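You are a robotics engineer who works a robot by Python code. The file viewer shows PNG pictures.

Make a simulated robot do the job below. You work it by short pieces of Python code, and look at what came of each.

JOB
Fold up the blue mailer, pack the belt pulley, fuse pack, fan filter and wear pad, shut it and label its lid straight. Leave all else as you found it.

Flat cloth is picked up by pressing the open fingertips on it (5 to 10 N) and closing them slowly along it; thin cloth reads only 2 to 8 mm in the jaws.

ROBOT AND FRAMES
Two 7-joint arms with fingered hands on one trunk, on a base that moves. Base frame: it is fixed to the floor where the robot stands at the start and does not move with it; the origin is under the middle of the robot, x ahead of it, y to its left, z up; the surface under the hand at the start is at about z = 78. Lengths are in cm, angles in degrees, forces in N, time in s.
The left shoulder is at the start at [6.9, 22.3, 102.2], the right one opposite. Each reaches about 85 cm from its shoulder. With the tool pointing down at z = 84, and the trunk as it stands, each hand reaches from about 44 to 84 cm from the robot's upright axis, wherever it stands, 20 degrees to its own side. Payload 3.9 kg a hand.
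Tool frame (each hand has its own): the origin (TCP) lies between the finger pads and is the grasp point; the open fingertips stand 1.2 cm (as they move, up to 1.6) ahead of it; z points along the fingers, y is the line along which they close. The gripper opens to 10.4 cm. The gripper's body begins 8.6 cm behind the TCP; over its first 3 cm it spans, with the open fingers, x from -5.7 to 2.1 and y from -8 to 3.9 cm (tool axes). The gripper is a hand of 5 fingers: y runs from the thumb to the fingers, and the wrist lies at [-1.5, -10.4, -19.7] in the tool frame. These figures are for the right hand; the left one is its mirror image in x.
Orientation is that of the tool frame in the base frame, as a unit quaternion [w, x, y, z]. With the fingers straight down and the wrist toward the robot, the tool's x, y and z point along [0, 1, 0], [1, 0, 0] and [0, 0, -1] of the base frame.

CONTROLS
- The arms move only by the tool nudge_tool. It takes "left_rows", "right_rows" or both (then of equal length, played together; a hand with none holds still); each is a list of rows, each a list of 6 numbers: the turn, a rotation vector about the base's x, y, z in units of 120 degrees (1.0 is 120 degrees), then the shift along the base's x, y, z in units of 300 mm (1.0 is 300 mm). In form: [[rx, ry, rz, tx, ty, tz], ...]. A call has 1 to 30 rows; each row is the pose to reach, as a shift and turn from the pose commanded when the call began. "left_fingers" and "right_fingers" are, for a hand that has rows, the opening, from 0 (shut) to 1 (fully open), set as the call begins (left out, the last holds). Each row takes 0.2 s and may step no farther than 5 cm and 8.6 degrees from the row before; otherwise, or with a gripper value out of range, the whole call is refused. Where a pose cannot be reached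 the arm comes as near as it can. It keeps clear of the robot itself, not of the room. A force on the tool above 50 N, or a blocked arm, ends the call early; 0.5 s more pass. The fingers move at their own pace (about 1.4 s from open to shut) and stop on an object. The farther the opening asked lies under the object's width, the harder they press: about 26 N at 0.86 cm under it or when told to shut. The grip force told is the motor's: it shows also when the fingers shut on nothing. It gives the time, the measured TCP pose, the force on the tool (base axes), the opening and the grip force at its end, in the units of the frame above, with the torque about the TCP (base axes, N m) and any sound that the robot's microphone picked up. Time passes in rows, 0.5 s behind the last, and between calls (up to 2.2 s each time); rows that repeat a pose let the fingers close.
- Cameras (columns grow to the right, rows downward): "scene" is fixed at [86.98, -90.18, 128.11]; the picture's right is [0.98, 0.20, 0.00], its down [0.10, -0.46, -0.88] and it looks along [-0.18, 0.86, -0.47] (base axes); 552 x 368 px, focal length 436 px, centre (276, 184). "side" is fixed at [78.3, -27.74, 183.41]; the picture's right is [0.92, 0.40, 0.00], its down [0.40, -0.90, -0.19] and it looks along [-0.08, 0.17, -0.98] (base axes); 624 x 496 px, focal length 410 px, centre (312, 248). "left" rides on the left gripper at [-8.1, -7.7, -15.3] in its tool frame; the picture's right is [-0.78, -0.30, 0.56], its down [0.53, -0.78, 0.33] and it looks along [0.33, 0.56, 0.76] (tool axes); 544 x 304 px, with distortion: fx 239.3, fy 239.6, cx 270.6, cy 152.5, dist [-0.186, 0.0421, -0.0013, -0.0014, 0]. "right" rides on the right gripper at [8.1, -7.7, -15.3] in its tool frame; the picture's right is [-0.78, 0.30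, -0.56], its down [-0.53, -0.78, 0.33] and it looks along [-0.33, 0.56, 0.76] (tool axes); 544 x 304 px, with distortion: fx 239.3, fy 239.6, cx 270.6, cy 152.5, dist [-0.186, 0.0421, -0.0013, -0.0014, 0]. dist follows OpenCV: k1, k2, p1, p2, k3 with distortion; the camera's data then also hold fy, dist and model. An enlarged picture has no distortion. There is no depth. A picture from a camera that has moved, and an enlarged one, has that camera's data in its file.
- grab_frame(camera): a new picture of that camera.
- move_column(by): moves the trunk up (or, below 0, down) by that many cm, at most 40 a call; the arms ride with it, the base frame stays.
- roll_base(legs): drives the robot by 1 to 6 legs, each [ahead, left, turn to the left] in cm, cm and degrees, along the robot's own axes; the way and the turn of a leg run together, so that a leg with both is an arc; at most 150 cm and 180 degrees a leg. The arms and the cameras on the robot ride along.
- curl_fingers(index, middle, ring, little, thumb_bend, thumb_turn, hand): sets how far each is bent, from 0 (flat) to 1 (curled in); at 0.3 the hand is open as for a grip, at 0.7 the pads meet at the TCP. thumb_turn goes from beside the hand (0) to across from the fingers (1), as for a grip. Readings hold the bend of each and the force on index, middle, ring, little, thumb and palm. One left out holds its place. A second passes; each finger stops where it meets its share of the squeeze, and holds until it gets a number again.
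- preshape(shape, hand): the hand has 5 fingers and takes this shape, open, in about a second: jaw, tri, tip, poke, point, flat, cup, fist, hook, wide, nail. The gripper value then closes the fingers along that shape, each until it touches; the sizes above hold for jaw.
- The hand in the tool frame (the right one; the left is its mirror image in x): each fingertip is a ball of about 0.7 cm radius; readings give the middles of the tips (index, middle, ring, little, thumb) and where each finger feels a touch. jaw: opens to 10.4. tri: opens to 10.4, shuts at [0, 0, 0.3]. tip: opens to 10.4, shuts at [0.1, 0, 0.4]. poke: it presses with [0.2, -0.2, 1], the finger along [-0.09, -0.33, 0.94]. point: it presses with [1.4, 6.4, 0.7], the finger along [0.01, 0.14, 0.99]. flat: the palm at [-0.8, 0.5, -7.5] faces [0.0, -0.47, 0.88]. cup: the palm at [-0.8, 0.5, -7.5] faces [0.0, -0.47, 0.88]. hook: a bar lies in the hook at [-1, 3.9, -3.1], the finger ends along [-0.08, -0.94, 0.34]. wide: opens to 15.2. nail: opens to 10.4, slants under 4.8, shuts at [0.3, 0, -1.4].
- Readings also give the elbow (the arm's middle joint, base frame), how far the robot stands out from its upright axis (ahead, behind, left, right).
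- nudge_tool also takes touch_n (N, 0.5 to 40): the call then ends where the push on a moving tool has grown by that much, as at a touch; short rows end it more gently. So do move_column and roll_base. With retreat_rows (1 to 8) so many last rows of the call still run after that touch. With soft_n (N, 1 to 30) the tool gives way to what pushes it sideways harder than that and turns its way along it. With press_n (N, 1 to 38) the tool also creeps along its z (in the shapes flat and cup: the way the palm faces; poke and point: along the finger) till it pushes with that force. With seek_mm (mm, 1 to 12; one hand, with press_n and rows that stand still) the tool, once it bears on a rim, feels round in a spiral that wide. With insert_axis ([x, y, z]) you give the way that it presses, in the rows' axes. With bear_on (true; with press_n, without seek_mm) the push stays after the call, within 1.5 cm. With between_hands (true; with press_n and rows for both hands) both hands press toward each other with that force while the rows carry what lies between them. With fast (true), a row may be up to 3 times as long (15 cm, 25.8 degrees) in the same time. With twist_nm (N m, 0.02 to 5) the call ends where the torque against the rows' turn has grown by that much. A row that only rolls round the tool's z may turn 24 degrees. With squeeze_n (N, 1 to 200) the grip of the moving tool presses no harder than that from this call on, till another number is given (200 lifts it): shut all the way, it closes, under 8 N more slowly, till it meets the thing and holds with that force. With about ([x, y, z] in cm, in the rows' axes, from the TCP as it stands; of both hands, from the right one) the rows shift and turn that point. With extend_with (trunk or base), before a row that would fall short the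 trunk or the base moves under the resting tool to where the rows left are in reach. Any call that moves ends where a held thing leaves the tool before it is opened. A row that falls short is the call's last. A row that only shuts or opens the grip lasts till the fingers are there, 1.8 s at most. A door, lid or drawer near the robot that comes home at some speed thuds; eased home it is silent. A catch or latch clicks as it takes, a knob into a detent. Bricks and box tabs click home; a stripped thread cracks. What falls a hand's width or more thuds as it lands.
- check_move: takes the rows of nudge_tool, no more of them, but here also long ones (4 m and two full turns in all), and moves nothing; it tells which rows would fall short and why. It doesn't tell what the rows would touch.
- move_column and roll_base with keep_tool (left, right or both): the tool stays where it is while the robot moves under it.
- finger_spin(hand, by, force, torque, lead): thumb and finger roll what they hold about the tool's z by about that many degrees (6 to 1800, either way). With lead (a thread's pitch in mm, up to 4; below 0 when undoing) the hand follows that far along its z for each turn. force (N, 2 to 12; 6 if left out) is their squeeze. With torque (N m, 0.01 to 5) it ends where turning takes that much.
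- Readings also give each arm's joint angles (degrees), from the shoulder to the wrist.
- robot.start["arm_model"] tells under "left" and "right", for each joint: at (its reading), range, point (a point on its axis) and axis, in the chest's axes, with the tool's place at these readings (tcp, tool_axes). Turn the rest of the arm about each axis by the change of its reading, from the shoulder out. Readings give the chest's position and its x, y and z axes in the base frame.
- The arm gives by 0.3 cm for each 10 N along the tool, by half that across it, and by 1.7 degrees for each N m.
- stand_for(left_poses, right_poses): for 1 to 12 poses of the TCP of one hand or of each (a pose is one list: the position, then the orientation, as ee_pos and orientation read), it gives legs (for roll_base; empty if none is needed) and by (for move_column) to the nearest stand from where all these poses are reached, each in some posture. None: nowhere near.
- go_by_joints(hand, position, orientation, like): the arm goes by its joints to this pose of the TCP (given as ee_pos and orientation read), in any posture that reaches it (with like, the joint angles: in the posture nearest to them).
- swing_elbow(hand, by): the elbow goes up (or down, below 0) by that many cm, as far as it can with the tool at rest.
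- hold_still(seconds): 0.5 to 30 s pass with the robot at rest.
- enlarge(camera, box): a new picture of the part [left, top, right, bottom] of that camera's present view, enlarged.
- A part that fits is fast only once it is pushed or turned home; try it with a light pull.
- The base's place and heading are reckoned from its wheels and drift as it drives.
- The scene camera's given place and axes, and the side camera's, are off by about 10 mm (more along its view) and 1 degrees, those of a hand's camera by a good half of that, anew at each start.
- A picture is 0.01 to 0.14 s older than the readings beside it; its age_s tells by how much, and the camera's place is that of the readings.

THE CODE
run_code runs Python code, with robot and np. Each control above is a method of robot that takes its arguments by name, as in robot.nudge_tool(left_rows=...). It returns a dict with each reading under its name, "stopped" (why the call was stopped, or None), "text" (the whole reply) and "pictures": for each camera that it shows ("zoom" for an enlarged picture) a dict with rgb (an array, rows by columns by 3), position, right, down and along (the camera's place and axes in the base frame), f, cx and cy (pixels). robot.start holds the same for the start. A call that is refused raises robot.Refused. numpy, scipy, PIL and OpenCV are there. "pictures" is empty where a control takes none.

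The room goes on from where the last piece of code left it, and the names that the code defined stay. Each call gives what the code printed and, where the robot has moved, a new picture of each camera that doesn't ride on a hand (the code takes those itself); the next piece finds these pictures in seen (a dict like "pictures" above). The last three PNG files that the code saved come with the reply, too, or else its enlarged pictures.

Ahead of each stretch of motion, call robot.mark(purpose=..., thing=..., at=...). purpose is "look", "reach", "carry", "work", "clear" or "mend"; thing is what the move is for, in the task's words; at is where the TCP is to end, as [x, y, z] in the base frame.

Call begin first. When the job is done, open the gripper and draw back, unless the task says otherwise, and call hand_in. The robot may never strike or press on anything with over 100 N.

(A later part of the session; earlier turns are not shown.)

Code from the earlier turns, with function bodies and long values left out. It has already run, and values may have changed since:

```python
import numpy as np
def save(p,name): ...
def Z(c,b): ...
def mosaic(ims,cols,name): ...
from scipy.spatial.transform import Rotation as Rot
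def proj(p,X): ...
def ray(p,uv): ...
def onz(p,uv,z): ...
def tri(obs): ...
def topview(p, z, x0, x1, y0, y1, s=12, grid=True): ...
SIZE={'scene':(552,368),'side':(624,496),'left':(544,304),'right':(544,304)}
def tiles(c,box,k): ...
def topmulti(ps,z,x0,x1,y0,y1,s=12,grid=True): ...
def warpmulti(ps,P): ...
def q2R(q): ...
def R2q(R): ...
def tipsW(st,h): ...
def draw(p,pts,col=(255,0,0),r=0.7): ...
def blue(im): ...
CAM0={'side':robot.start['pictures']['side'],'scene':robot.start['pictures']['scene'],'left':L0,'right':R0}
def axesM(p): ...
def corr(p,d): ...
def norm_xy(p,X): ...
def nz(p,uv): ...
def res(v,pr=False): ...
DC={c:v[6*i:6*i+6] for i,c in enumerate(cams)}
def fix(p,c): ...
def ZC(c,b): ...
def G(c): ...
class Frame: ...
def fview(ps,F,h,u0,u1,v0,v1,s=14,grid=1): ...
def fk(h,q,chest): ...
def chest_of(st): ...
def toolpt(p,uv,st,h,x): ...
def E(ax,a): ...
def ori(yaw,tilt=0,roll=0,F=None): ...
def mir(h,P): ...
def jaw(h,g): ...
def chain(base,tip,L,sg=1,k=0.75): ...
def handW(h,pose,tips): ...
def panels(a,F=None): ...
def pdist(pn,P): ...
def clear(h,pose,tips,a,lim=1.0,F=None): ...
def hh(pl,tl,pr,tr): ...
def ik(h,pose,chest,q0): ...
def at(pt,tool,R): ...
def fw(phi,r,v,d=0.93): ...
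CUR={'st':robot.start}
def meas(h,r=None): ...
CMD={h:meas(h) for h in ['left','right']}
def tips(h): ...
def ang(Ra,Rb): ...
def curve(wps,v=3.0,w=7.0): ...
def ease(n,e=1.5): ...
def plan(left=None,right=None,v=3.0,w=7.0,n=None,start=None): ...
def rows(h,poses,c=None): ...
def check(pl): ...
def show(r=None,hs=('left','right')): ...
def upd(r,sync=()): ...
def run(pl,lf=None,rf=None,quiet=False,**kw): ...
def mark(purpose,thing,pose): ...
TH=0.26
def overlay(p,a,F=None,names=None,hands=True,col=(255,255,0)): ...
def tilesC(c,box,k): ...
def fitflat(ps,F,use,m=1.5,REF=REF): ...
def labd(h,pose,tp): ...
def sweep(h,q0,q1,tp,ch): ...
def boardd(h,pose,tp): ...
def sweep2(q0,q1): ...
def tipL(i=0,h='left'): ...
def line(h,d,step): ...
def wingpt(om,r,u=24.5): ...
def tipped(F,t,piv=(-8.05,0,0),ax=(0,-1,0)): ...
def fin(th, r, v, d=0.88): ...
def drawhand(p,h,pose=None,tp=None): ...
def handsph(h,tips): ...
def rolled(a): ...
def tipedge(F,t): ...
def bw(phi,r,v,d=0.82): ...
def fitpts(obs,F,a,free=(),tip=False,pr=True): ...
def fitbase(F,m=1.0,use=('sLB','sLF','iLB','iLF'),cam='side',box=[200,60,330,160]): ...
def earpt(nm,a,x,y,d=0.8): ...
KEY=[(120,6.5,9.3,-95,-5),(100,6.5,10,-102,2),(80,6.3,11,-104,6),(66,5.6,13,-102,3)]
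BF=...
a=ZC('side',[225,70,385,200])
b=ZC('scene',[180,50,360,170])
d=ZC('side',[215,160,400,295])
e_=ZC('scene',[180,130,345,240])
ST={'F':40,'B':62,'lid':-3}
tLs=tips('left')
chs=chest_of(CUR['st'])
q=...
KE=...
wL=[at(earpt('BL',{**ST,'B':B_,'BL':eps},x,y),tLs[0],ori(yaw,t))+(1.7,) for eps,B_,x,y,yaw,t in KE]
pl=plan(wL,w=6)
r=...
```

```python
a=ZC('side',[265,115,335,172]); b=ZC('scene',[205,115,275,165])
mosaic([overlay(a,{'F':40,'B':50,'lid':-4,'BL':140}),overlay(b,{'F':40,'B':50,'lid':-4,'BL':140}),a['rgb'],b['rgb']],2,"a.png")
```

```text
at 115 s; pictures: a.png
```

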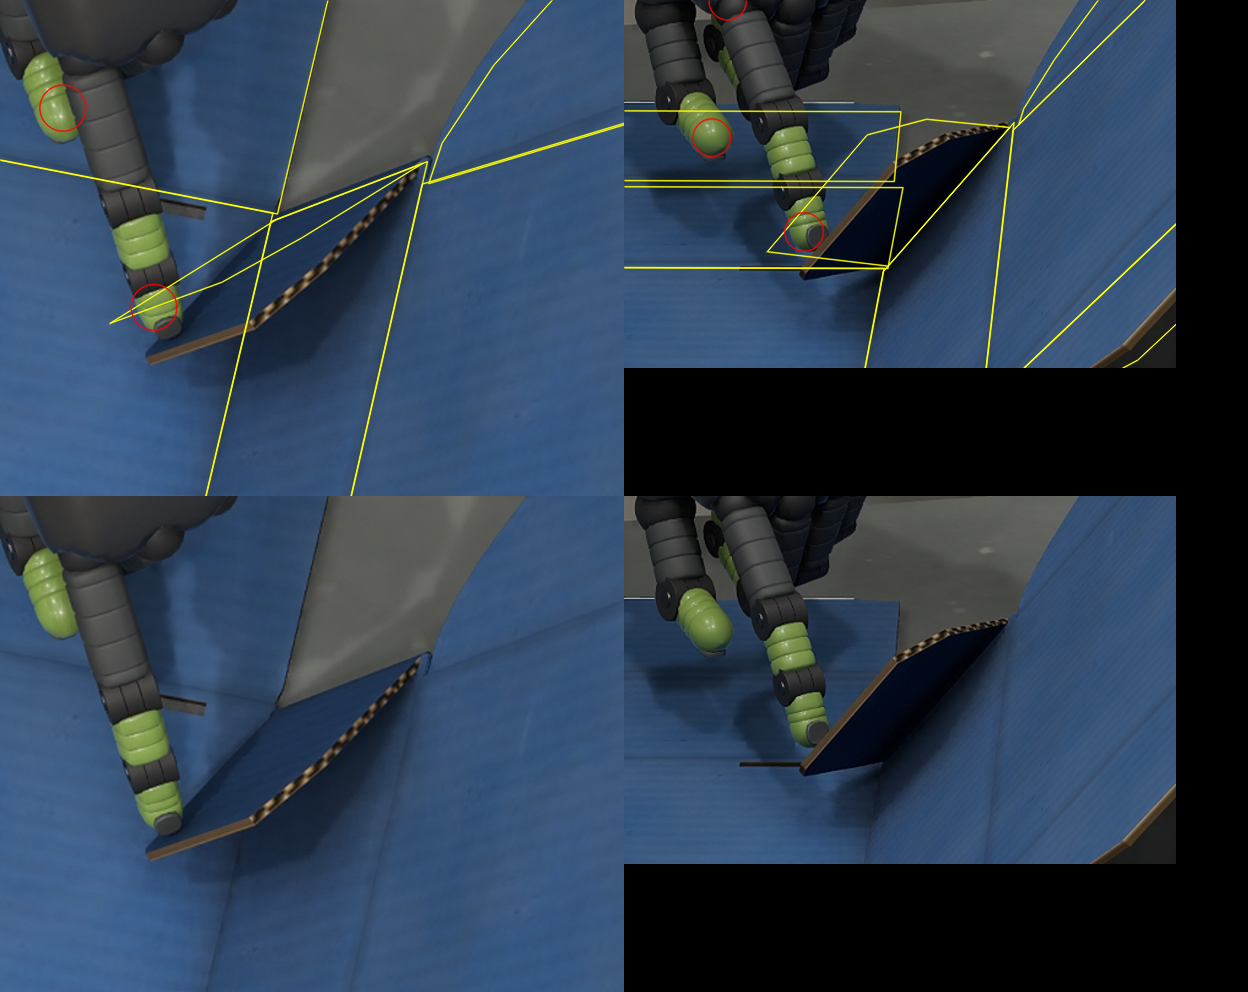

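```python
CMD['left']=meas('left'); mR=meas('right'); CMD['right']=(mR[0]+[0,0,-1.3],Rot.from_rotvec(np.radians(3.5)*BF.R[:,0]*-1).as_matrix()@mR[1]); tRf=tips('right')
FL0=np.array([[1.25,9.4,-2.1],[-1.05,10.5,-1.85],[-3.2,9.6,-2.2],[-5.35,7.45,-3.4],[4.4,5.45,-4.5]])
holdR=at(BF.w([3.0,-4.0,TH+0.58]),FL0[1],ori(88,22,-1))
print(BF.l(holdR[0]+FL0@holdR[1].T).round(1)); print(clear('right',holdR,FL0,{'F':140,'B':58},1.5))
wL=[at(earpt('BL',{**ST,'B':58,'BL':eps},x,y,1.0),tLs[0],ori(yaw,t))+(2.0,) for eps,x,y,yaw,t in [(125,6,2.8,-56,-13),(90,6,3.4,-60,-9)]]+[at(BF.w([2,18.5,9]),tLs[0],ori(-60,0)),at(BF.w([-2,15,16]),tLs[0],ori(-55,18))]
wR=[(mR[0]+[0,0,1.3],mR[1],1.2),(holdR[0]+[0,0,1.5],holdR[1],1.2),(holdR[0]+[0,0,0.9],holdR[1],1.0)]
pl=plan(wL,wR); r=check(pl)
print([clear('right',p,FL0,{'F':40,'B':58},0.5) for p in pl['right'][2:]])
if 'short' not in r['text']:
    mark("reach","blue mailer front wall",pl['left'][-1]); r=run(pl)
    r=upd(robot.preshape(shape='jaw',hand='left'),('left','right'))
    r=upd(robot.roll_base(legs=[[-8,0,0]],keep_tool='right'),('left','right')); print(r['robot x, y, heading']); show(); print(BF.l(tipsW(r,'right')).round(2),tips('left'))
    BF=fitbase(BF,use=('sLB','sLF','iLB')); print(BF.o,BF.a)
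    A_={'F':40,'B':58,'lid':-3,'BL':80}
    mosaic([overlay(ZC('scene',[100,50,360,240]),A_),overlay(ZC('side',[200,60,400,230]),A_)],2,"a.png")
```

```text
[[ 0.7 -5.   0.6]
 [ 3.  -4.   0.8]
 [ 5.1 -5.   0.9]
 [ 7.2 -7.6  1.2]
 [-2.7 -9.5  1.3]]
{'base': ('index3', -0.3), 'B': ('little3', 0.53), 'SR': ('thumb1', 0.21), 'IR': ('thumb1', 1.43), 'table': ('index3', -0.04)}
check: every row is in reach
left fingertips at the last pose, as now bent (base frame): [[41.4, 17.8, 94.4], [35.3, 27.2, 94.0], [36.0, 28.6, 94.4], [36.7, 29.5, 94.8], [36.7, 22.0, 92.3]]
right fingertips at the last pose, as now bent (base frame): [[48.5, -1.0, 79.5], [50.6, 0.5, 79.4], [52.9, -0.1, 79.5], [55.6, -2.1, 79.8], [46.6, -6.0, 80.2]]
[{'base': ('index3', 0.27), 'SR': ('thumb1', 0.11), 'table': ('thumb1', 0.41)}, {}, {}, {}, {}, {}, {}, {}]
  >> left joints allow a turn about the tool's z of: [200.0, 0.0] | right joints allow a turn about the tool's z of: [30.0, -140.0]
t 118.5 stopped: None {}
  left tcp(box) [-5.71 22.48 10.88] err [ 0.14 -0.04  0.22] 0.3 F(box) [0.4 0.7 0.4] ff [0.0, 0.0, 0.1, 0.0, 0.1, 0.1] open 5.03 q [18, 99, -34, 138, 105, -16, -29]
  right tcp(box) [  1.41 -13.44  -4.19] err [-0.32 -0.44 -0.26] 1.3 F(box) [ 0.1 -0.  -0.1] ff [0.1, 0.0, 0.1, 0.0, 0.0, 0.0] open 9.6 q [52, 56, -73, 97, 126, -45, -82]
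[1.3, -5.25, 11.8]
t 121.9 stopped: None {}
  left tcp(box) [-13.53  22.49  10.77] err [0. 0. 0.] 0.0 F(box) [-0.1 -0.7 -0.4] ff [0.1, 0.1, 0.1, 0.0, 0.1, 0.0] open 9.49 q [18, 99, -35, 138, 105, -16, -29]
  right tcp(box) [  1.59 -13.5   -4.33] err [0. 0. 0.] 0.0 F(box) [-1.   0.2  0.1] ff [0.0, 0.0, 0.1, 0.0, 0.0, 0.0] open 9.6 q [58, 45, -72, 77, 128, -55, -86]
[[ 0.67 -5.43  1.4 ]
 [ 3.14 -4.32  1.31]
 [ 5.09 -5.42  1.41]
 [ 7.37 -7.92  1.92]
 [-2.22 -9.88  2.09]] [[-0.63  5.96  0.28]
 [ 1.1   5.93  0.39]
 [ 2.72  5.97 -0.02]
 [ 4.16  5.4  -1.9 ]
 [-0.18 -6.03  0.08]]
sLB 0.08 -0.5 0.98; sLF 0.04 -0.67 0.98; iLB -0.21 -0.46 1.0; 
shift [ 0.26 -0.58  0.95] res 0.03
[47.22793535  3.56865904 78.        ] 13.250876773732191
at 124 s; pictures: scene, side, a.png
```

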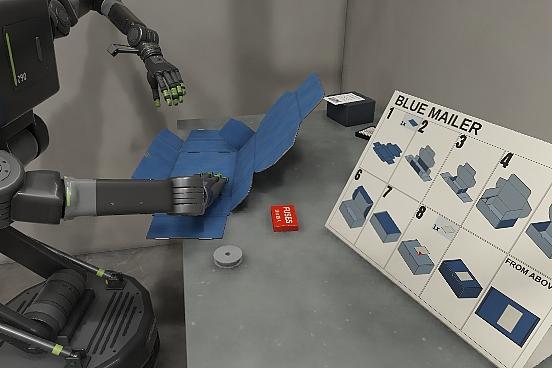

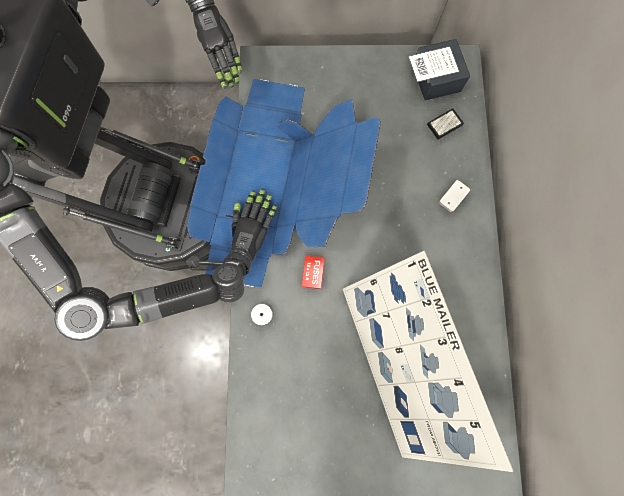

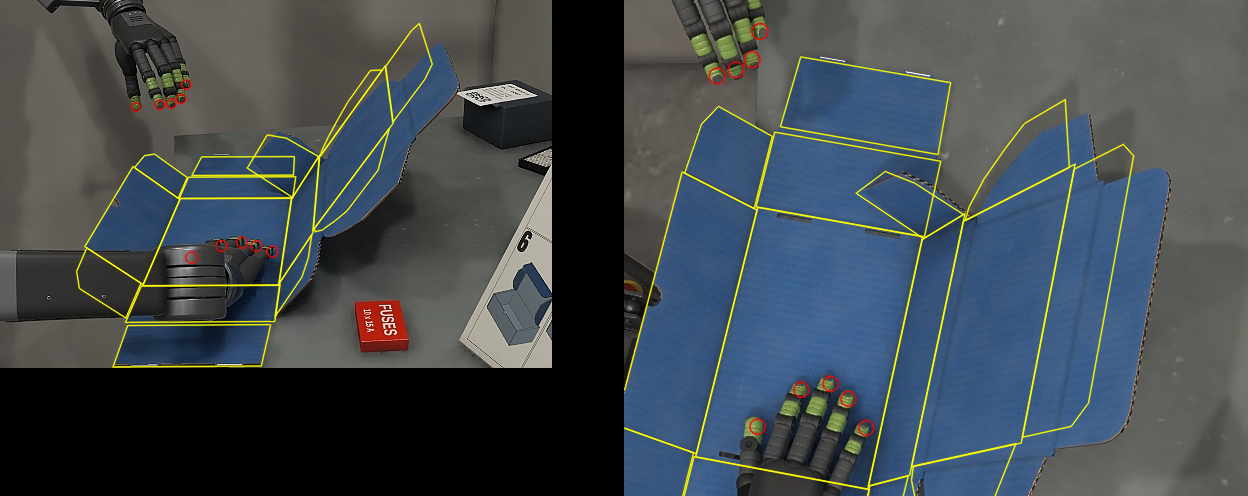

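```python
ST={'F':40,'B':48,'lid':-3,'BL':78}; tLj=tips('left'); chs=chest_of(CUR['st']); q=np.array(CUR['st']['left_joint angles'])
KF=[(22,-50,62),(45,-50,60),(70,-50,55),(95,-46,50),(120,-38,45),(133,-32,42),(145,-28,40)]
wF=[]
for phi,yaw,t in KF:
    ps_=at(fw(phi,6.3,4.5),tLj[4],ori(yaw,t)); wF.append(ps_+(1.7,)); q,e=ik('left',ps_,chs,q)
    print(phi,BF.l(fw(phi,6.3,4.5)).round(1),clear('left',ps_,tLj,{**ST,'F':max(phi,40)},1.0),hh(ps_,tLj,meas('right'),tips('right')),q.round(),round(e,2))
print(clear('right',meas('right'),tips('right'),{**ST,'F':142},2))
wA=[at(BF.w([-19.5,15,6]),tLj[4],ori(-52,42)),at(BF.w([-17.5,6.5,1.3]),tLj[4],ori(-50,60))+(2.5,),wF[0]]
pl=plan(wA); print([clear('left',p,tLj,ST,1.0) for p in pl['left']]); r=check(pl)
r=check(plan(wA+wF[1:]))
```

```text
22 [-14.2   4.5   1.6] {} (14.0, 'middle3', 'index2') [  8.  46. -53. 127.  77.  16. -50.] 0.0
45 [-13.2   4.5   3.9] {'F': ('thumb2', 0.06)} (14.5, 'middle3', 'index2') [ 17.  49. -59. 131. 104.  19. -71.] 0.0
70 [-11.1   4.5   5.7] {'F': ('thumb3', 0.06)} (13.9, 'middle3', 'index2') [ 35.  52. -70. 132. 130.  25. -86.] 0.0
95 [-8.4  4.5  6.5] {'F': ('thumb3', 0.06)} (12.4, 'thumb3', 'index3') [ 47.  50. -77. 131. 147.  33. -96.] 0.0
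120 [-5.7  4.5  6.1] {'F': ('thumb3', 0.06)} (10.7, 'thumb3', 'index3') [ 63.  46. -91. 129. 154.  47. -91.] 0.0
133 [-4.4  4.5  5.4] {'F': ('thumb3', 0.06)} (9.8, 'thumb3', 'index3') [  73.   42. -102.  127.  157.   58.  -85.] 0.01
145 [-3.4  4.5  4.5] {'F': ('thumb3', 0.06)} (9.1, 'thumb3', 'index3') [  77.   39. -106.  125.  161.   63.  -82.] 0.01
{'base': ('middle3', 0.39), 'F': ('thumb2', 0.83), 'B': ('little3', 1.2), 'FR': ('thumb1', 0.69), 'SR': ('thumb1', 0.79), 'IR': ('thumb1', 1.99), 'table': ('middle3', 0.65)}
[{}, {}, {}, {}, {}, {}, {}, {}, {}, {}, {}]
check: left hand would fall short: row 3, 4, 5, 6, 7, 8 (row 3: joint 4 at its end (1 is at the shoulder); short by 2.9 cm and 6.0 degrees; another posture of the arm reaches the last pose; with extend_with the robot looks for a place from which the rows are in reach)
left fingertips at the last pose, as now bent (base frame): [[36.6, 0.8, 90.1], [37.7, 2.1, 90.1], [38.4, 3.6, 90.4], [37.9, 5.9, 90.8], [32.3, 4.7, 79.7]]
check: left hand would fall short: row 3, 4, 5, 6, 7 (row 3: joint 4 at its end (1 is at the shoulder); short by 3.1 cm and 6.0 degrees; another posture of the arm reaches the last pose; with extend_with the robot looks for a place from which the rows are in reach)
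left fingertips at the last pose, as now bent (base frame): [[51.6, 4.3, 90.1], [52.1, 6.0, 90.0], [52.3, 7.5, 90.4], [51.3, 9.5, 91.5], [42.8, 7.2, 82.6]]
at 127 s; pictures: scene, side
```

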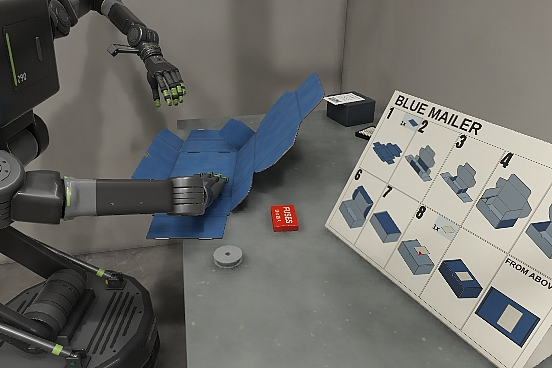

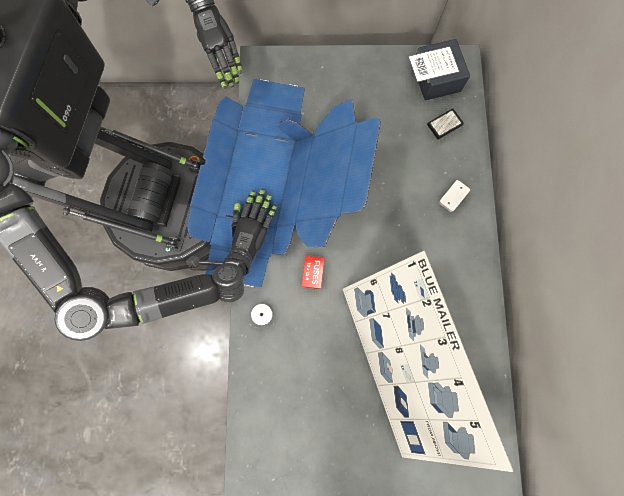

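```python
LID0=ZC('scene',[280,60,340,110]); 
KF=[(22,-68,62),(45,-68,58),(70,-66,50),(95,-62,42),(120,-55,36),(133,-52,33),(146,-50,31)]
wF=[]; q=np.array(CUR['st']['left_joint angles'])
for phi,yaw,t in KF:
    ps_=at(fw(phi,6.3,4.5),tLj[4],ori(yaw,t,-15 if phi<60 else -8 if phi<100 else 0)); wF.append(ps_+(1.7,)); q,e=ik('left',ps_,chs,q)
    print(phi,(BF.R.T@ps_[1][:,2]).round(2),clear('left',ps_,tLj,{**ST,'F':max(phi,40)},1.0),hh(ps_,tLj,meas('right'),tips('right')),q.round(),round(e,2))
wA=[at(BF.w([-17.5,20,7.5]),tLj[4],ori(-66,35,-5)),at(BF.w([-18,8,1.8]),tLj[4],ori(-68,58,-14))+(3.0,),wF[0]]
pl=plan(wA); print([clear('left',p,tLj,ST,1.0) for p in pl['left']]); r=check(pl)
r=check(plan(wA+wF[1:]))
save(LID0,'a.png')
```

```text
22 [ 0.22 -0.86 -0.45] {'F': ('thumb1', -0.17), 'FL': ('cuff', -0.07)} (12.3, 'ring3', 'index2') [ 40.  55. -81. 118.  51.  26.   9.] 0.0
45 [ 0.19 -0.84 -0.51] {'F': ('thumb2', -0.88)} (12.6, 'ring3', 'index2') [ 44.  56. -79. 121.  54.  18.  11.] 0.0
70 [ 0.23 -0.74 -0.64] {'F': ('thumb2', -0.06)} (12.5, 'ring3', 'index2') [ 42.  53. -67. 124.  51.  -1.  10.] 0.0
95 [ 0.22 -0.64 -0.74] {'F': ('thumb3', 0.06)} (10.6, 'middle3', 'middle1') [ 45.  49. -62. 123.  49. -16.  16.] 0.0
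120 [ 0.34 -0.48 -0.81] {'F': ('thumb3', 0.06)} (8.6, 'middle3', 'middle1') [ 42.  42. -57. 123.  34. -33.  22.] 0.0
133 [ 0.34 -0.43 -0.84] {'F': ('thumb3', 0.06)} (7.2, 'index3', 'middle1') [ 43.  39. -56. 121.  32. -37.  23.] 0.0
146 [ 0.33 -0.39 -0.86] {'F': ('thumb3', 0.06)} (6.0, 'index3', 'middle1') [ 44.  37. -57. 118.  31. -39.  24.] 0.0
[{}, {}, {}, {}, {}, {}, {}, {}, {}, {'F': ('thumb1', 0.4), 'FL': ('cuff', 0.29)}, {'F': ('thumb1', -0.17), 'FL': ('cuff', -0.07)}]
check: every row is in reach
left fingertips at the last pose, as now bent (base frame): [[37.4, 1.2, 89.9], [38.8, 2.1, 89.4], [40.0, 3.3, 89.2], [40.3, 5.7, 89.3], [32.3, 4.6, 79.7]]
check: every row is in reach
left fingertips at the last pose, as now bent (base frame): [[50.8, 0.6, 88.4], [51.9, 1.9, 88.4], [52.8, 3.3, 88.8], [52.7, 5.3, 90.1], [42.9, 7.2, 82.5]]
at 129 s; pictures: scene, side, a.png
```

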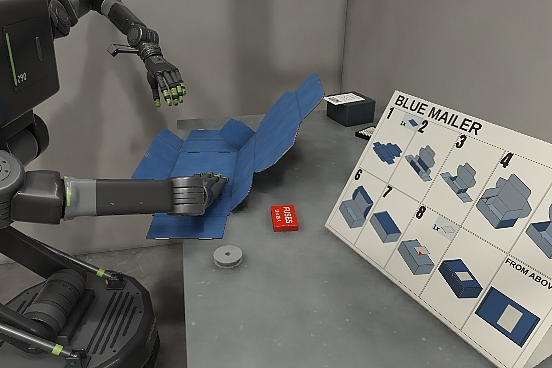

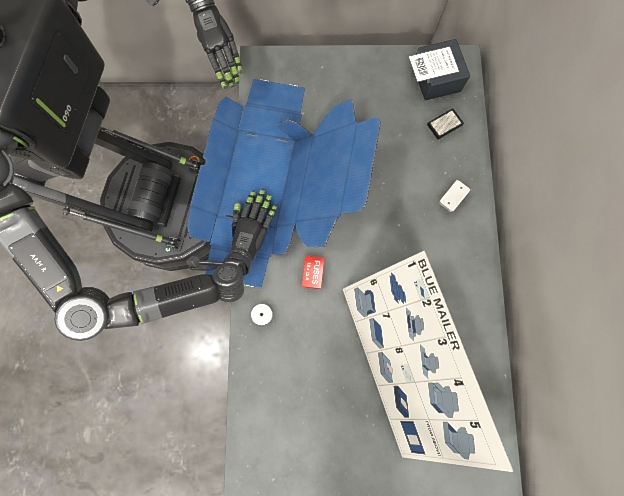

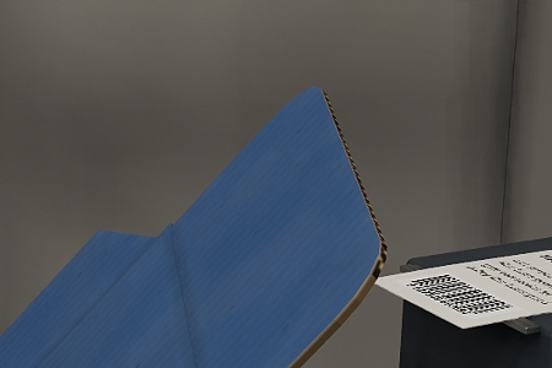

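```python
KF=[(22,-68,60,18),(45,-68,57,18),(70,-66,50,12),(95,-62,42,6),(120,-55,36,0),(133,-52,33,0),(146,-50,31,0)]
wF=[]
for phi,yaw,t,ro in KF:
    ps_=at(fw(phi,6.3,4.5),tLj[4],ori(yaw,t,ro)); wF.append(ps_+(1.7,))
    print(phi,(BF.R.T@ps_[1][:,2]).round(2),clear('left',ps_,tLj,{**ST,'F':max(phi,40)},1.0))
wA=[at(BF.w([-17,20,7.5]),tLj[4],ori(-66,35,5)),at(BF.w([-17.6,8,1.8]),tLj[4],ori(-68,56,16))+(3.0,),wF[0]]
pl=plan(wA+wF[1:]); r=check(pl)
if 'short' not in r['text']:
    mark("work","blue mailer",holdR); r=run({'right':[CMD['right']]*6},press_n=25,bear_on=True); print(BF.l(tipsW(r,'right')).round(2))
    mark("mend","blue mailer front wall",pl['left'][-1]); r=run(pl); show(r,('right',)); print(tipL(4).round(2))
    A_={**ST,'F':140}
    mosaic([overlay(ZC('scene',[100,50,360,240]),A_),overlay(ZC('side',[190,60,390,290]),A_)],2,"a.png")
```

```text
22 [ 0.47 -0.75 -0.48] {}
45 [ 0.47 -0.71 -0.52] {'F': ('thumb2', -0.15)}
70 [ 0.43 -0.65 -0.63] {'F': ('thumb3', 0.06)}
95 [ 0.38 -0.55 -0.74] {'F': ('thumb3', 0.06)}
120 [ 0.34 -0.48 -0.81] {'F': ('thumb3', 0.06)}
133 [ 0.34 -0.43 -0.84] {'F': ('thumb3', 0.06)}
146 [ 0.33 -0.39 -0.86] {'F': ('thumb3', 0.06)}
check: every row is in reach
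left fingertips at the last pose, as now bent (base frame): [[50.8, 0.6, 88.4], [51.9, 1.9, 88.4], [52.8, 3.3, 88.8], [52.7, 5.3, 90.1], [42.9, 7.2, 82.5]]
  >> left_mean force: [0.11, -0.07, 0.05] | right_mean force: [-0.42, -0.12, 9.69] | right_still pressing with: 25 | right_touch: [[1.21, 9.67, -2.31], [-0.99, 10.49, -1.87], [-3.13, 9.82, -2.25], [-5.53, 7.46, -3.4], [4.03, 5.38, -4.14]] | right joints allow a turn about the tool's z of: [40.0, -110.0]
t 133.3 stopped: None {}
  right tcp(box) [  1.25 -12.88  -5.73] err [0. 0. 0.] 0.0 F(box) [-0.6  2.1 19.7] ff [7.4, 4.2, 2.3, 1.4, 4.1, 0.0] open 0.0 q [54, 43, -69, 73, 131, -56, -92]
[[ 0.38 -4.9   0.79]
 [ 2.83 -4.03  0.79]
 [ 4.86 -5.06  0.8 ]
 [ 6.98 -7.64  0.82]
 [-2.71 -9.45  0.92]]
  >> left_touch: [-, -, -, -, [0.17, -6.25, 0.74]] | right_still pressing with: 25 | right_touch: [[1.24, 9.39, -2.1], [-1.22, 10.36, -1.55], [-3.3, 9.5, -1.99], -, [4.09, 5.31, -4.09]] | left joints allow a turn about the tool's z of: [290.0, -10.0]
t 138.4 stopped: None {}
  left tcp(box) [-0.53  0.81  8.14] err [-0.61  0.13  0.54] 1.0 F(box) [-7.6 -1.2  5.2] ff [0.1, 0.0, 0.0, 0.0, 8.7, 0.1] open 9.13 q [101, 37, -125, 120, 165, 33, -70]
t 138.4 stopped: None {}
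  right tcp(box) [  1.2  -12.68  -5.57] err [-0.06  0.2   0.16] 1.6 F(box) [-0.6  4.5 25.5] ff [7.7, 9.7, 6.0, 0.0, 1.2, 0.1] open 9.58 q [54, 43, -68, 72, 132, -57, -93]
[-3.85  4.26  5.15]
at 139 s; pictures: scene, side, a.png
```

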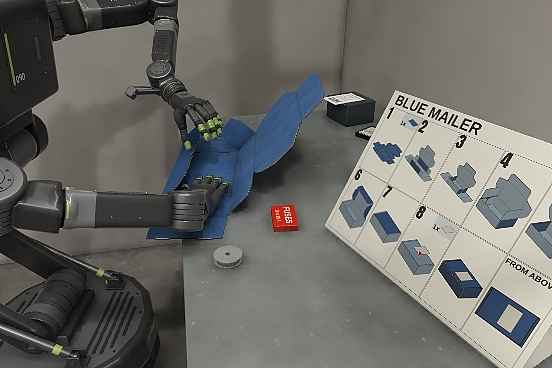

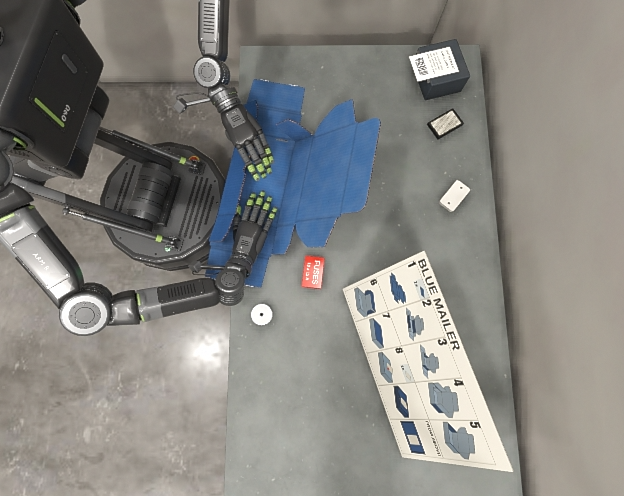

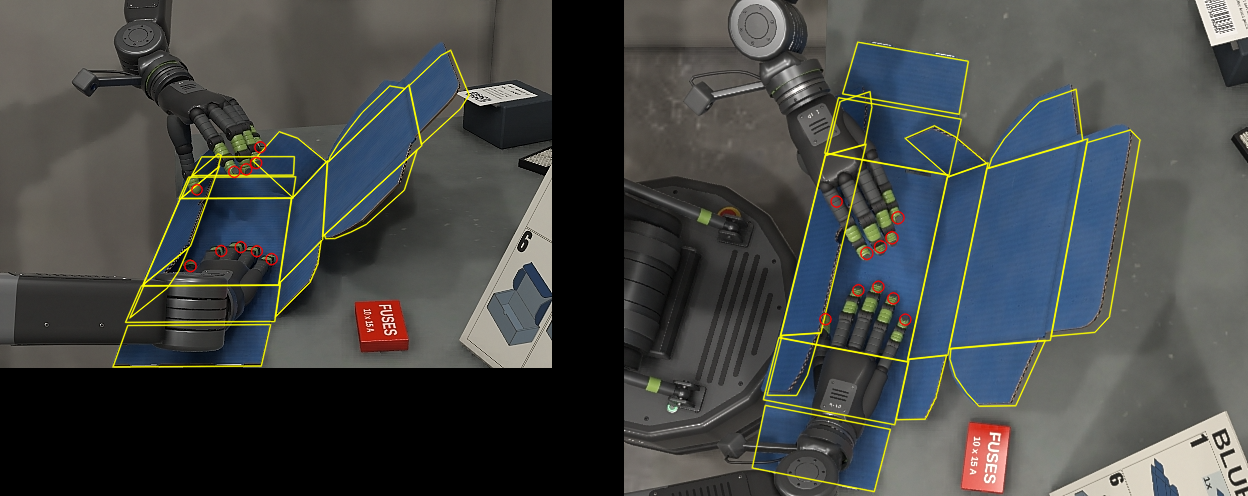

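```python
ST={'F':72,'B':49,'lid':-3,'BL':78}; tLj=tips('left'); m=meas('left'); CMD['left']=(m[0]+BF.R@[0.35,0,-0.3],m[1]); chs=chest_of(CUR['st'])
wB=[at(fw(118,6.3,4.8),tLj[4],ori(-56,34))+(2,),at(fw(88,6.3,5.5),tLj[4],ori(-63,36,5))+(2,),at(fw(60,5.8,11),tLj[4],ori(-68,34,8)),at(earpt('FL',{**ST,'F':66},6.0,3.6,1.3),tLj[4],ori(-70,32,10))]
KE=[(15,76,6.0,3.5,-72,32,8),(50,76,6.0,3.3,-80,32,4),(90,73,6.0,3.0,-92,30,0),(125,70,6.0,2.8,-108,30,-4),(143,69,6.0,2.6,-118,30,-6),(160,68,6.0,2.5,-124,30,-8)]
wE=[]; q=np.array([45,49,-62,123,80,-20,-20.])
for eps,F_,x,y,yaw,t,ro in KE:
    A_={**ST,'F':F_,'FL':eps}; ps_=at(earpt('FL',A_,x,y,0.88),tLj[4],ori(yaw,t,ro)); wE.append(ps_+(1.8,)); q,e=ik('left',ps_,chs,q)
    print(eps,BF.l(earpt('FL',A_,x,y)).round(1),clear('left',ps_,tLj,A_,1.0),hh(ps_,tLj,meas('right'),tips('right')),q.round(),round(e,2))
print([clear('left',p,tLj,ST,0.8) for p in wB[2:]])
r=check(plan(wB)); r=check(plan(wB+wE))
```

```text
15 [-8.1 18.3  3.7] {'FL': ('thumb3', 0.01)} (16.0, 'middle3', 'index3') [ 30.  64. -44. 120. 108. -29. -60.] 0.0
50 [-4.9 16.8  4.3] {'FL': ('thumb3', 0.01)} (14.2, 'middle3', 'middle3') [ 38.  55. -44. 109. 115. -44. -64.] 0.0
90 [-3.2 13.1  4.8] {'FL': ('thumb3', 0.01)} (11.1, 'ring3', 'middle2') [ 49.  44. -49.  97. 116. -59. -65.] 0.0
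125 [-4.   9.5  4.6] {'FL': ('thumb3', 0.01)} (9.7, 'ring3', 'index2') [ 55.  34. -53.  87. 120. -74. -69.] 0.0
143 [-5.   8.   4.1] {'FL': ('thumb3', 0.01)} (9.8, 'little3', 'index2') [ 58.  28. -56.  81. 121. -82. -73.] 0.0
160 [-6.4  6.9  3.5] {'F': ('middle3', 0.84), 'FL': ('thumb3', 0.01)} (10.0, 'little3', 'index2') [ 58.  25. -58.  79. 122. -86. -73.] 0.0
[{}, {'FL': ('thumb2', 0.73)}]
check: every row is in reach
left fingertips at the last pose, as now bent (base frame): [[36.9, 9.8, 86.6], [38.4, 10.7, 86.8], [39.6, 11.6, 87.5], [40.0, 13.4, 89.1], [33.0, 18.9, 80.6]]
check: every row is in reach
left fingertips at the last pose, as now bent (base frame): [[36.4, -0.7, 87.1], [38.0, -1.4, 86.8], [39.6, -1.9, 86.9], [41.7, -1.3, 88.1], [39.8, 8.7, 81.2]]
at 140 s; pictures: scene, side
```

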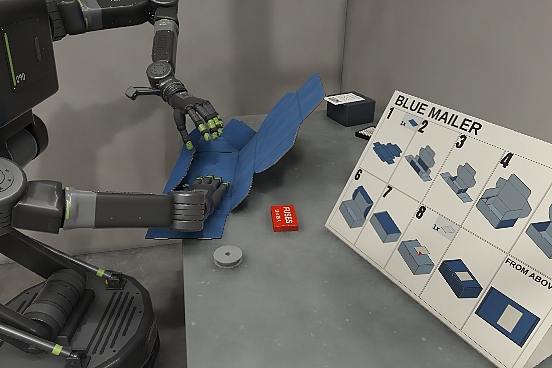

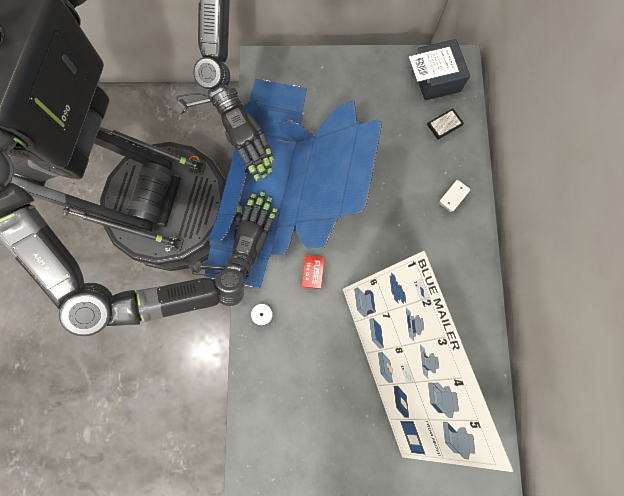

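```python
pl=plan(wB); mark("reach","blue mailer left front ear",pl['left'][-1]); r=run(pl); print(tipL(4).round(2))
BF=fitbase(BF,use=('sLB','iLB')); print(BF.o,BF.a)
mosaic([overlay(ZC('scene',[100,50,360,240]),ST),overlay(ZC('side',[190,60,390,290]),ST)],2,"a.png")
```

```text
>> right_still pressing with: 25 | right_touch: [[1.2, 9.48, -2.12], [-1.1, 10.43, -1.61], [-3.26, 9.47, -2.07], -, -] | left joints allow a turn about the tool's z of: [240.0, -70.0]
t 143.9 stopped: None {}
  left tcp(box) [-8.94 13.68  6.03] err [ 0.43 -0.11  0.01] 0.9 F(box) [-0.5  0.1  0.2] ff [0.0, 0.1, 0.0, 0.0, 0.0, 0.0] open 9.53 q [58, 73, -83, 126, 131, -10, -81]
[-9.99 18.44  2.72]
sLB 0.38 -0.08 0.99; iLB 0.58 -0.08 1.0; 
shift [ 0.24 -0.01 -0.68] res 0.02
[47.46209032  3.6108964  78.        ] 12.574564784628153
at 146 s; pictures: scene, side, a.png
```

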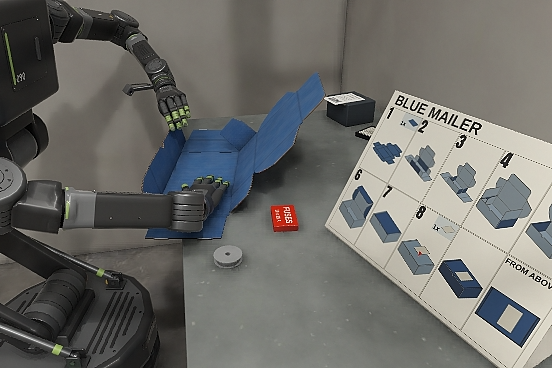

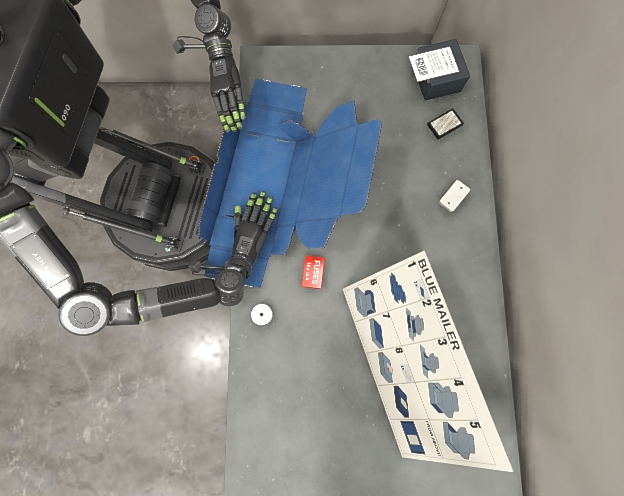

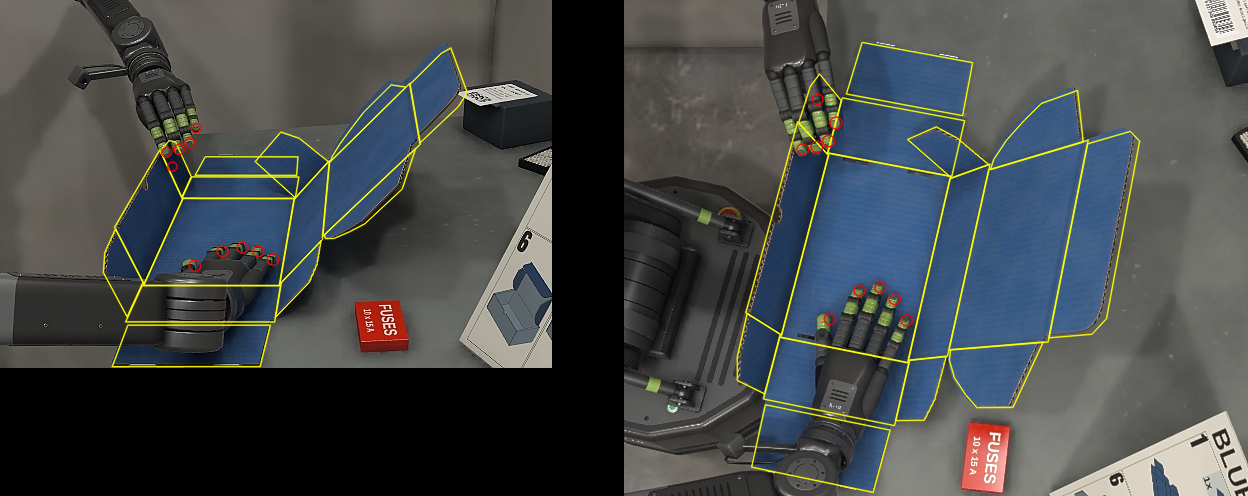

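```python
def tipbox(c,pts,pad=10):
    p=fix(CAM0[c],c); uv=proj(p,pts); W,H=SIZE[c]
    return [int(max(uv[:,0].min()-pad,0)),int(max(uv[:,1].min()-pad,0)),int(min(uv[:,0].max()+pad,W)),int(min(uv[:,1].max()+pad,H))]
TL,TR=tipsW(CUR['st'],'left'),tipsW(CUR['st'],'right')
PZ=[ZC('side',tipbox('side',TL[:4])),ZC('side',tipbox('side',TR)),ZC('scene',tipbox('scene',TL[:4])),ZC('scene',tipbox('scene',TR))]
mosaic([draw(p,np.vstack([TL,TR]),r=0.65) for p in PZ],2,"a.png")
mosaic([overlay(ZC('right',[150,20,420,170]),ST),overlay(ZC('left',[230,60,500,220]),ST)],2,"b.png")
```

```text
at 150 s; pictures: a.png, b.png
```

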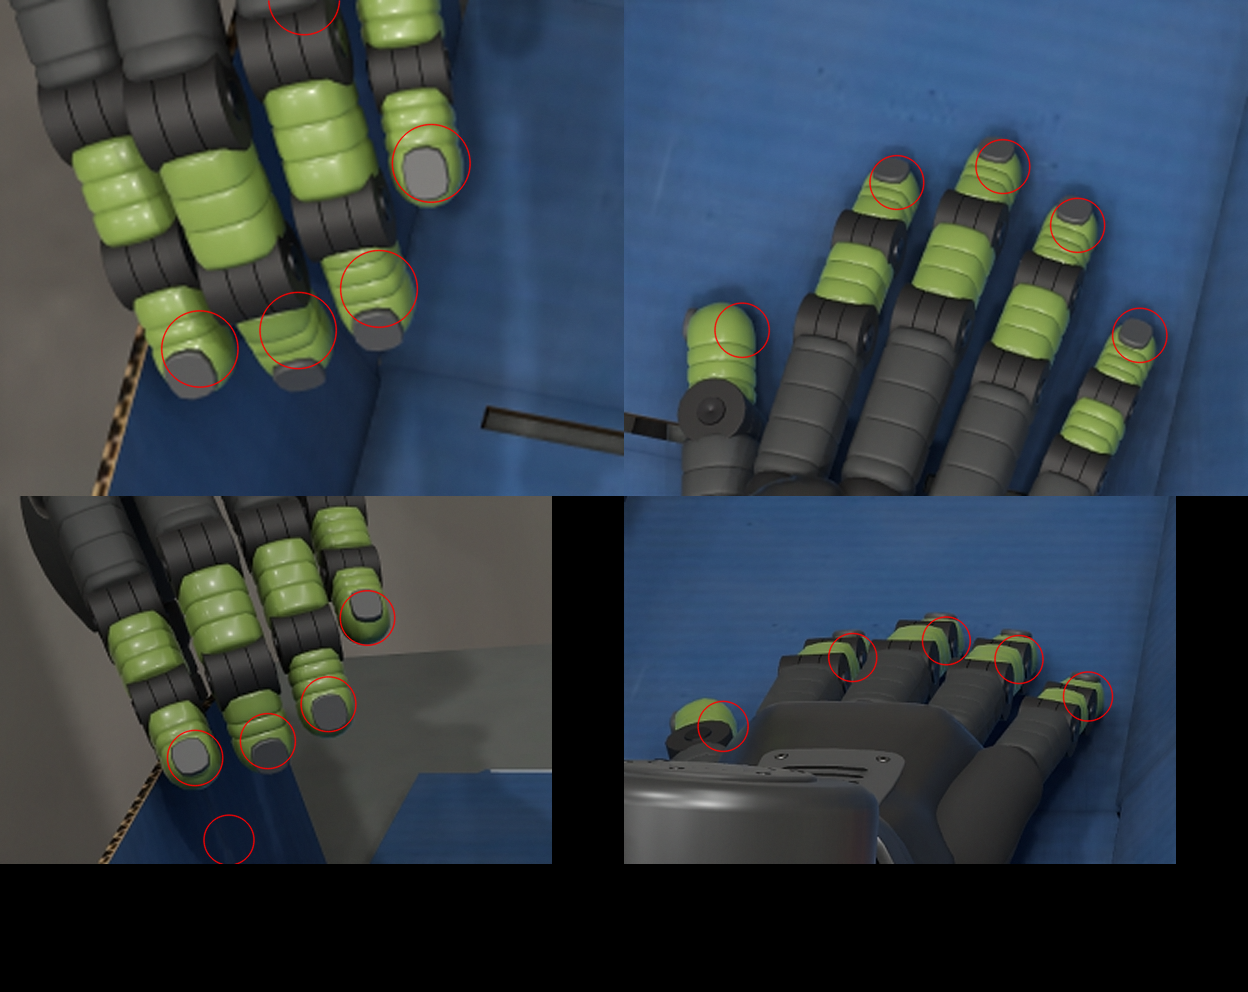

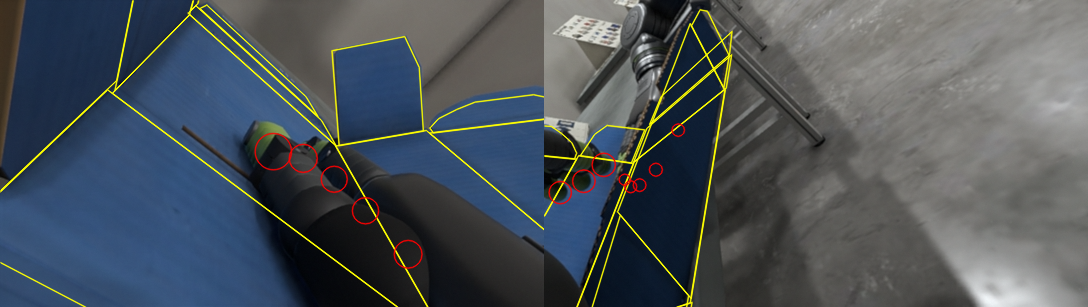

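```python
DR={'d':np.array([0.11,0.05,0.0]),'a':0.0}
def fix(p,c):
    q=corr(p,DC[c])
    if c in('side','scene'):
        Rz=E('z',DR['a']); c0=np.array([47,4,78.]); q['position']=Rz@(q['position']-c0)+c0+DR['d']
        for k in('right','down','along'): q[k]=Rz@q[k]
    return q
BF=Frame(BF.o[0]+0.11,BF.o[1]+0.05,BF.a); ST={'F':76,'B':50,'lid':-3,'BL':78}
CMD['left']=meas('left'); tLj=tips('left')
KE=[(15,79,6.0,3.5,-72,32,8),(50,79,6.0,3.3,-80,32,4),(90,76,6.0,3.0,-92,30,0),(125,73,6.0,2.6,-108,30,-4),(143,71,6.0,2.3,-118,30,-6),(160,70,6.0,2.1,-124,30,-8)]
wE=[at(earpt('FL',{**ST,'F':F_,'FL':eps},x,y,0.88),tLj[4],ori(yaw,t,ro))+(1.8,) for eps,F_,x,y,yaw,t,ro in KE]
pl=plan(wE); r=check(pl)
if 'short' not in r['text']:
    mark("work","blue mailer left front ear",pl['left'][-1]); r=run(pl); print(tipL(4).round(2))
    A_={**ST,'F':70,'FL':157}
    mosaic([overlay(ZC('scene',[130,90,290,200]),A_),overlay(ZC('side',[190,70,320,180]),A_),overlay(ZC('right',[100,0,370,150]),A_)],2,"a.png")
```

```text
check: every row is in reach
left fingertips at the last pose, as now bent (base frame): [[36.3, -0.6, 86.8], [37.9, -1.3, 86.4], [39.4, -1.8, 86.6], [41.5, -1.2, 87.7], [39.9, 9.0, 80.9]]
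  >> left_touch: [-, -, -, -, [-0.37, -5.1, 0.63]] | right_still pressing with: 25 | right_touch: [[1.25, 9.46, -2.07], [-1.1, 10.48, -1.58], [-3.36, 9.57, -1.94], -, [3.47, 3.46, -4.98]] | left joints allow a turn about the tool's z of: [100.0, -70.0]
t 155.8 stopped: None {}
  left tcp(box) [-8.73  2.53  6.06] err [-0.25 -0.06 -0.14] 0.1 F(box) [-0.1  0.2  0.7] ff [0.0, 0.0, 0.0, 0.0, 0.6, 0.0] open 9.05 q [73, 30, -83, 80, 140, -75, -84]
[-6.43  6.7   3.22]
at 156 s; pictures: scene, side, a.png
```

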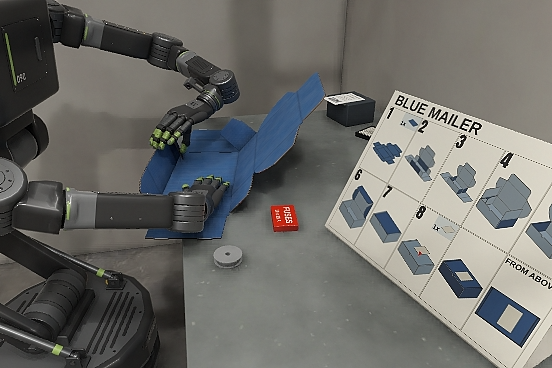

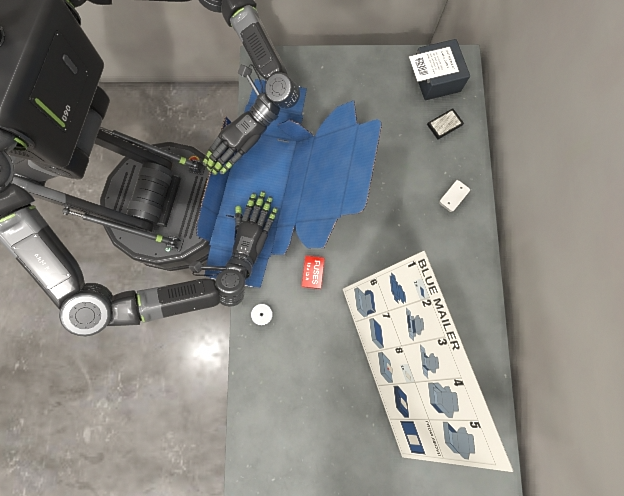

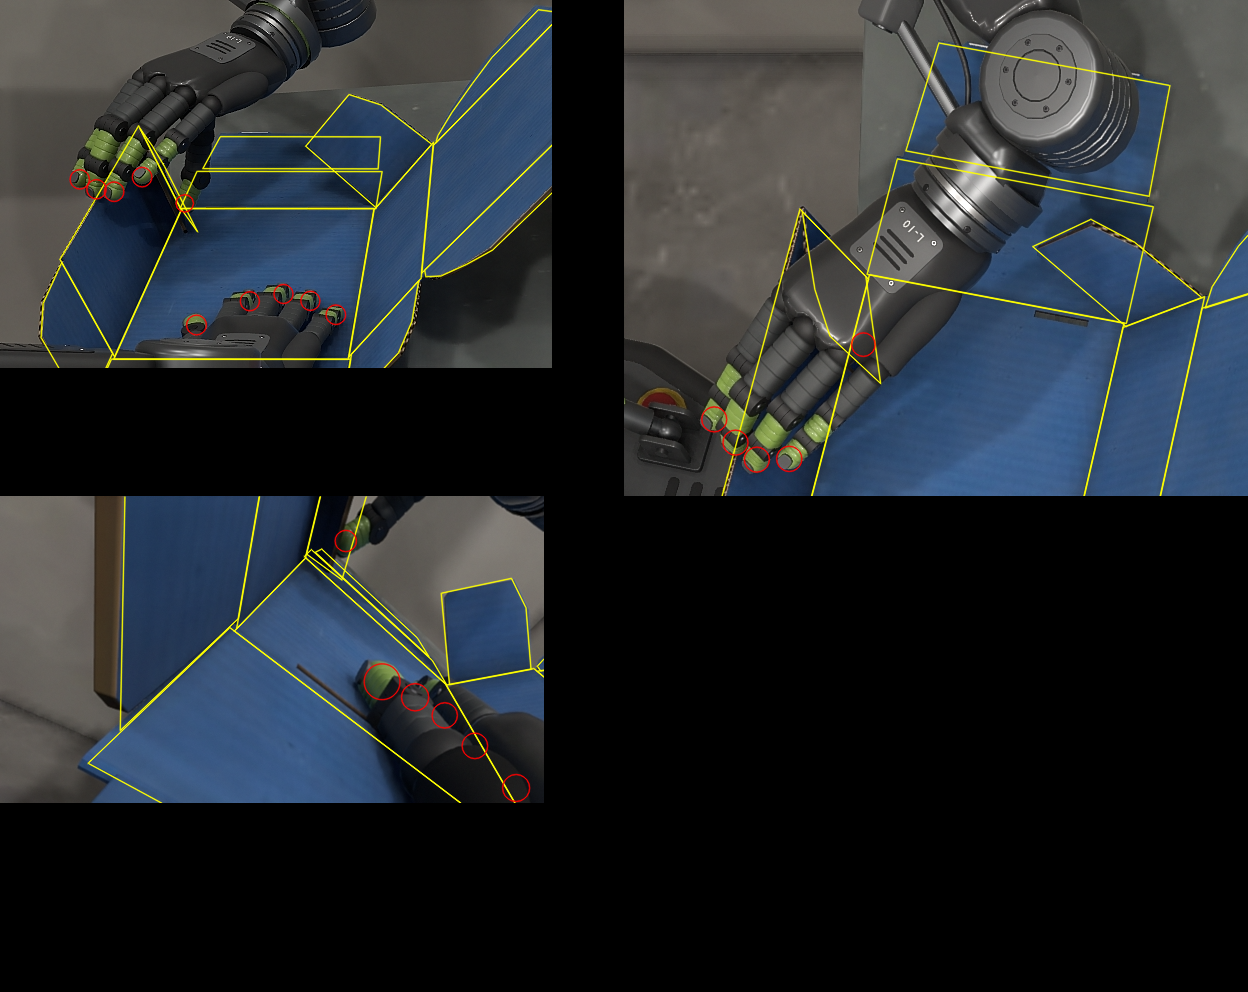

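```python
FLL=mir('left',FL0); PALM=np.array([0.8,0.5,-7.5]); PN=np.array([0,-0.47,0.88])
def palm_over_ear(pose,A_,nm='BL'):
    o,ex,ey,n,poly=panels(A_)[nm]; out=[]
    for k in (2,3,4):
        X=o+poly[k,0]*ex+poly[k,1]*ey; T=pose[1].T@(X-pose[0]); out.append((T.round(1).tolist(),round(float((T-PALM)@PN),2)))
    return out
for t,v_ in [(0,0.0),(-4,1.2)]:
  for u_,h_,B_ in [(6.5,3.2,50),(5.0,2.2,60),(3.8,1.4,68),(3.0,0.85,75),(3.0,0.0,86)]:
    ps_=at(BF.w([u_,v_,h_]),FLL[1],ori(-90,t)); A_={'F':74,'B':B_,'BL':78,'FL':80}
    print(t,u_,h_,B_,palm_over_ear(ps_,A_),{k:x for k,x in clear('left',ps_,FLL,A_,0.8).items() if k not in('base','table')},hh(ps_,FLL,meas('right'),tips('right'))[0])
print(ik('left',ps_,chs,np.array([55,40,-55,85,100,-70,-70.])))
```

```text
0 6.5 3.2 50 [([0.8, -3.4, -8.4], 1.07), ([3.4, -2.9, -7.7], 1.43), ([7.5, -1.8, -4.7], 3.56)] {'B': ('little3', 0.07), 'BL': ('thumb1', 0.13)} 4.7
0 5.0 2.2 60 [([0.7, -3.4, -8.9], 0.59), ([3.4, -2.9, -8.7], 0.54), ([8.0, -1.8, -6.4], 2.01)] {'B': ('little3', -0.06), 'BL': ('thumb1', -0.23)} 3.7
0 3.8 1.4 68 [([0.6, -3.4, -9.1], 0.38), ([3.3, -2.9, -9.3], 0.0), ([8.2, -1.8, -7.7], 0.89)] {'B': ('little3', 0.22), 'BL': ('palm', -0.31)} 3.0
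0 3.0 0.85 75 [([0.4, -3.4, -9.1], 0.45), ([3.1, -2.9, -9.5], -0.21), ([8.1, -1.8, -8.6], 0.14)] {'B': ('little3', 0.52), 'BL': ('palm', -0.54)} 2.8
0 3.0 0.0 86 [([-1.0, -3.4, -8.7], 0.79), ([1.5, -2.9, -9.7], -0.32), ([6.6, -1.8, -9.7], -0.82)] {'B': ('little3', 0.06), 'BL': ('thumb1', -1.17), 'WL': ('wrist', 0.16)} 2.9
-4 6.5 3.2 50 [([0.8, -2.6, -7.5], 1.5), ([3.4, -2.1, -6.8], 1.8), ([7.5, -0.8, -3.9], 3.77)] {'B': ('little3', 0.21), 'BL': ('thumb1', 0.76)} 5.7
-4 5.0 2.2 60 [([0.7, -2.7, -8.0], 1.04), ([3.4, -2.1, -7.8], 0.95), ([8.0, -0.9, -5.7], 2.27)] {'B': ('little3', 0.04), 'BL': ('thumb1', 0.28)} 4.7
-4 3.8 1.4 68 [([0.6, -2.7, -8.2], 0.84), ([3.3, -2.2, -8.4], 0.44), ([8.2, -1.0, -6.9], 1.2)] {'B': ('little3', 0.3), 'BL': ('thumb1', 0.11)} 4.2
-4 3.0 0.85 75 [([0.4, -2.7, -8.2], 0.91), ([3.1, -2.2, -8.7], 0.23), ([8.1, -1.0, -7.8], 0.48)] {'B': ('little3', 0.58), 'BL': ('palm', -0.04)} 4.0
-4 3.0 0.0 86 [([-1.0, -2.6, -7.8], 1.23), ([1.5, -2.2, -8.8], 0.13), ([6.6, -1.1, -8.9], -0.44)] {'B': ('little3', 0.07), 'BL': ('thumb1', -0.47), 'lid': ('palm', 0.73), 'WL': ('wrist', 0.22)} 4.1
(array([ 60.90513517,  33.50731393, -61.9015203 ,  83.91055462,
        86.26158138, -71.68934714, -50.33572895]), np.float64(0.0005292522870923358))
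at 156 s; pictures: none, as the robot has not moved
```

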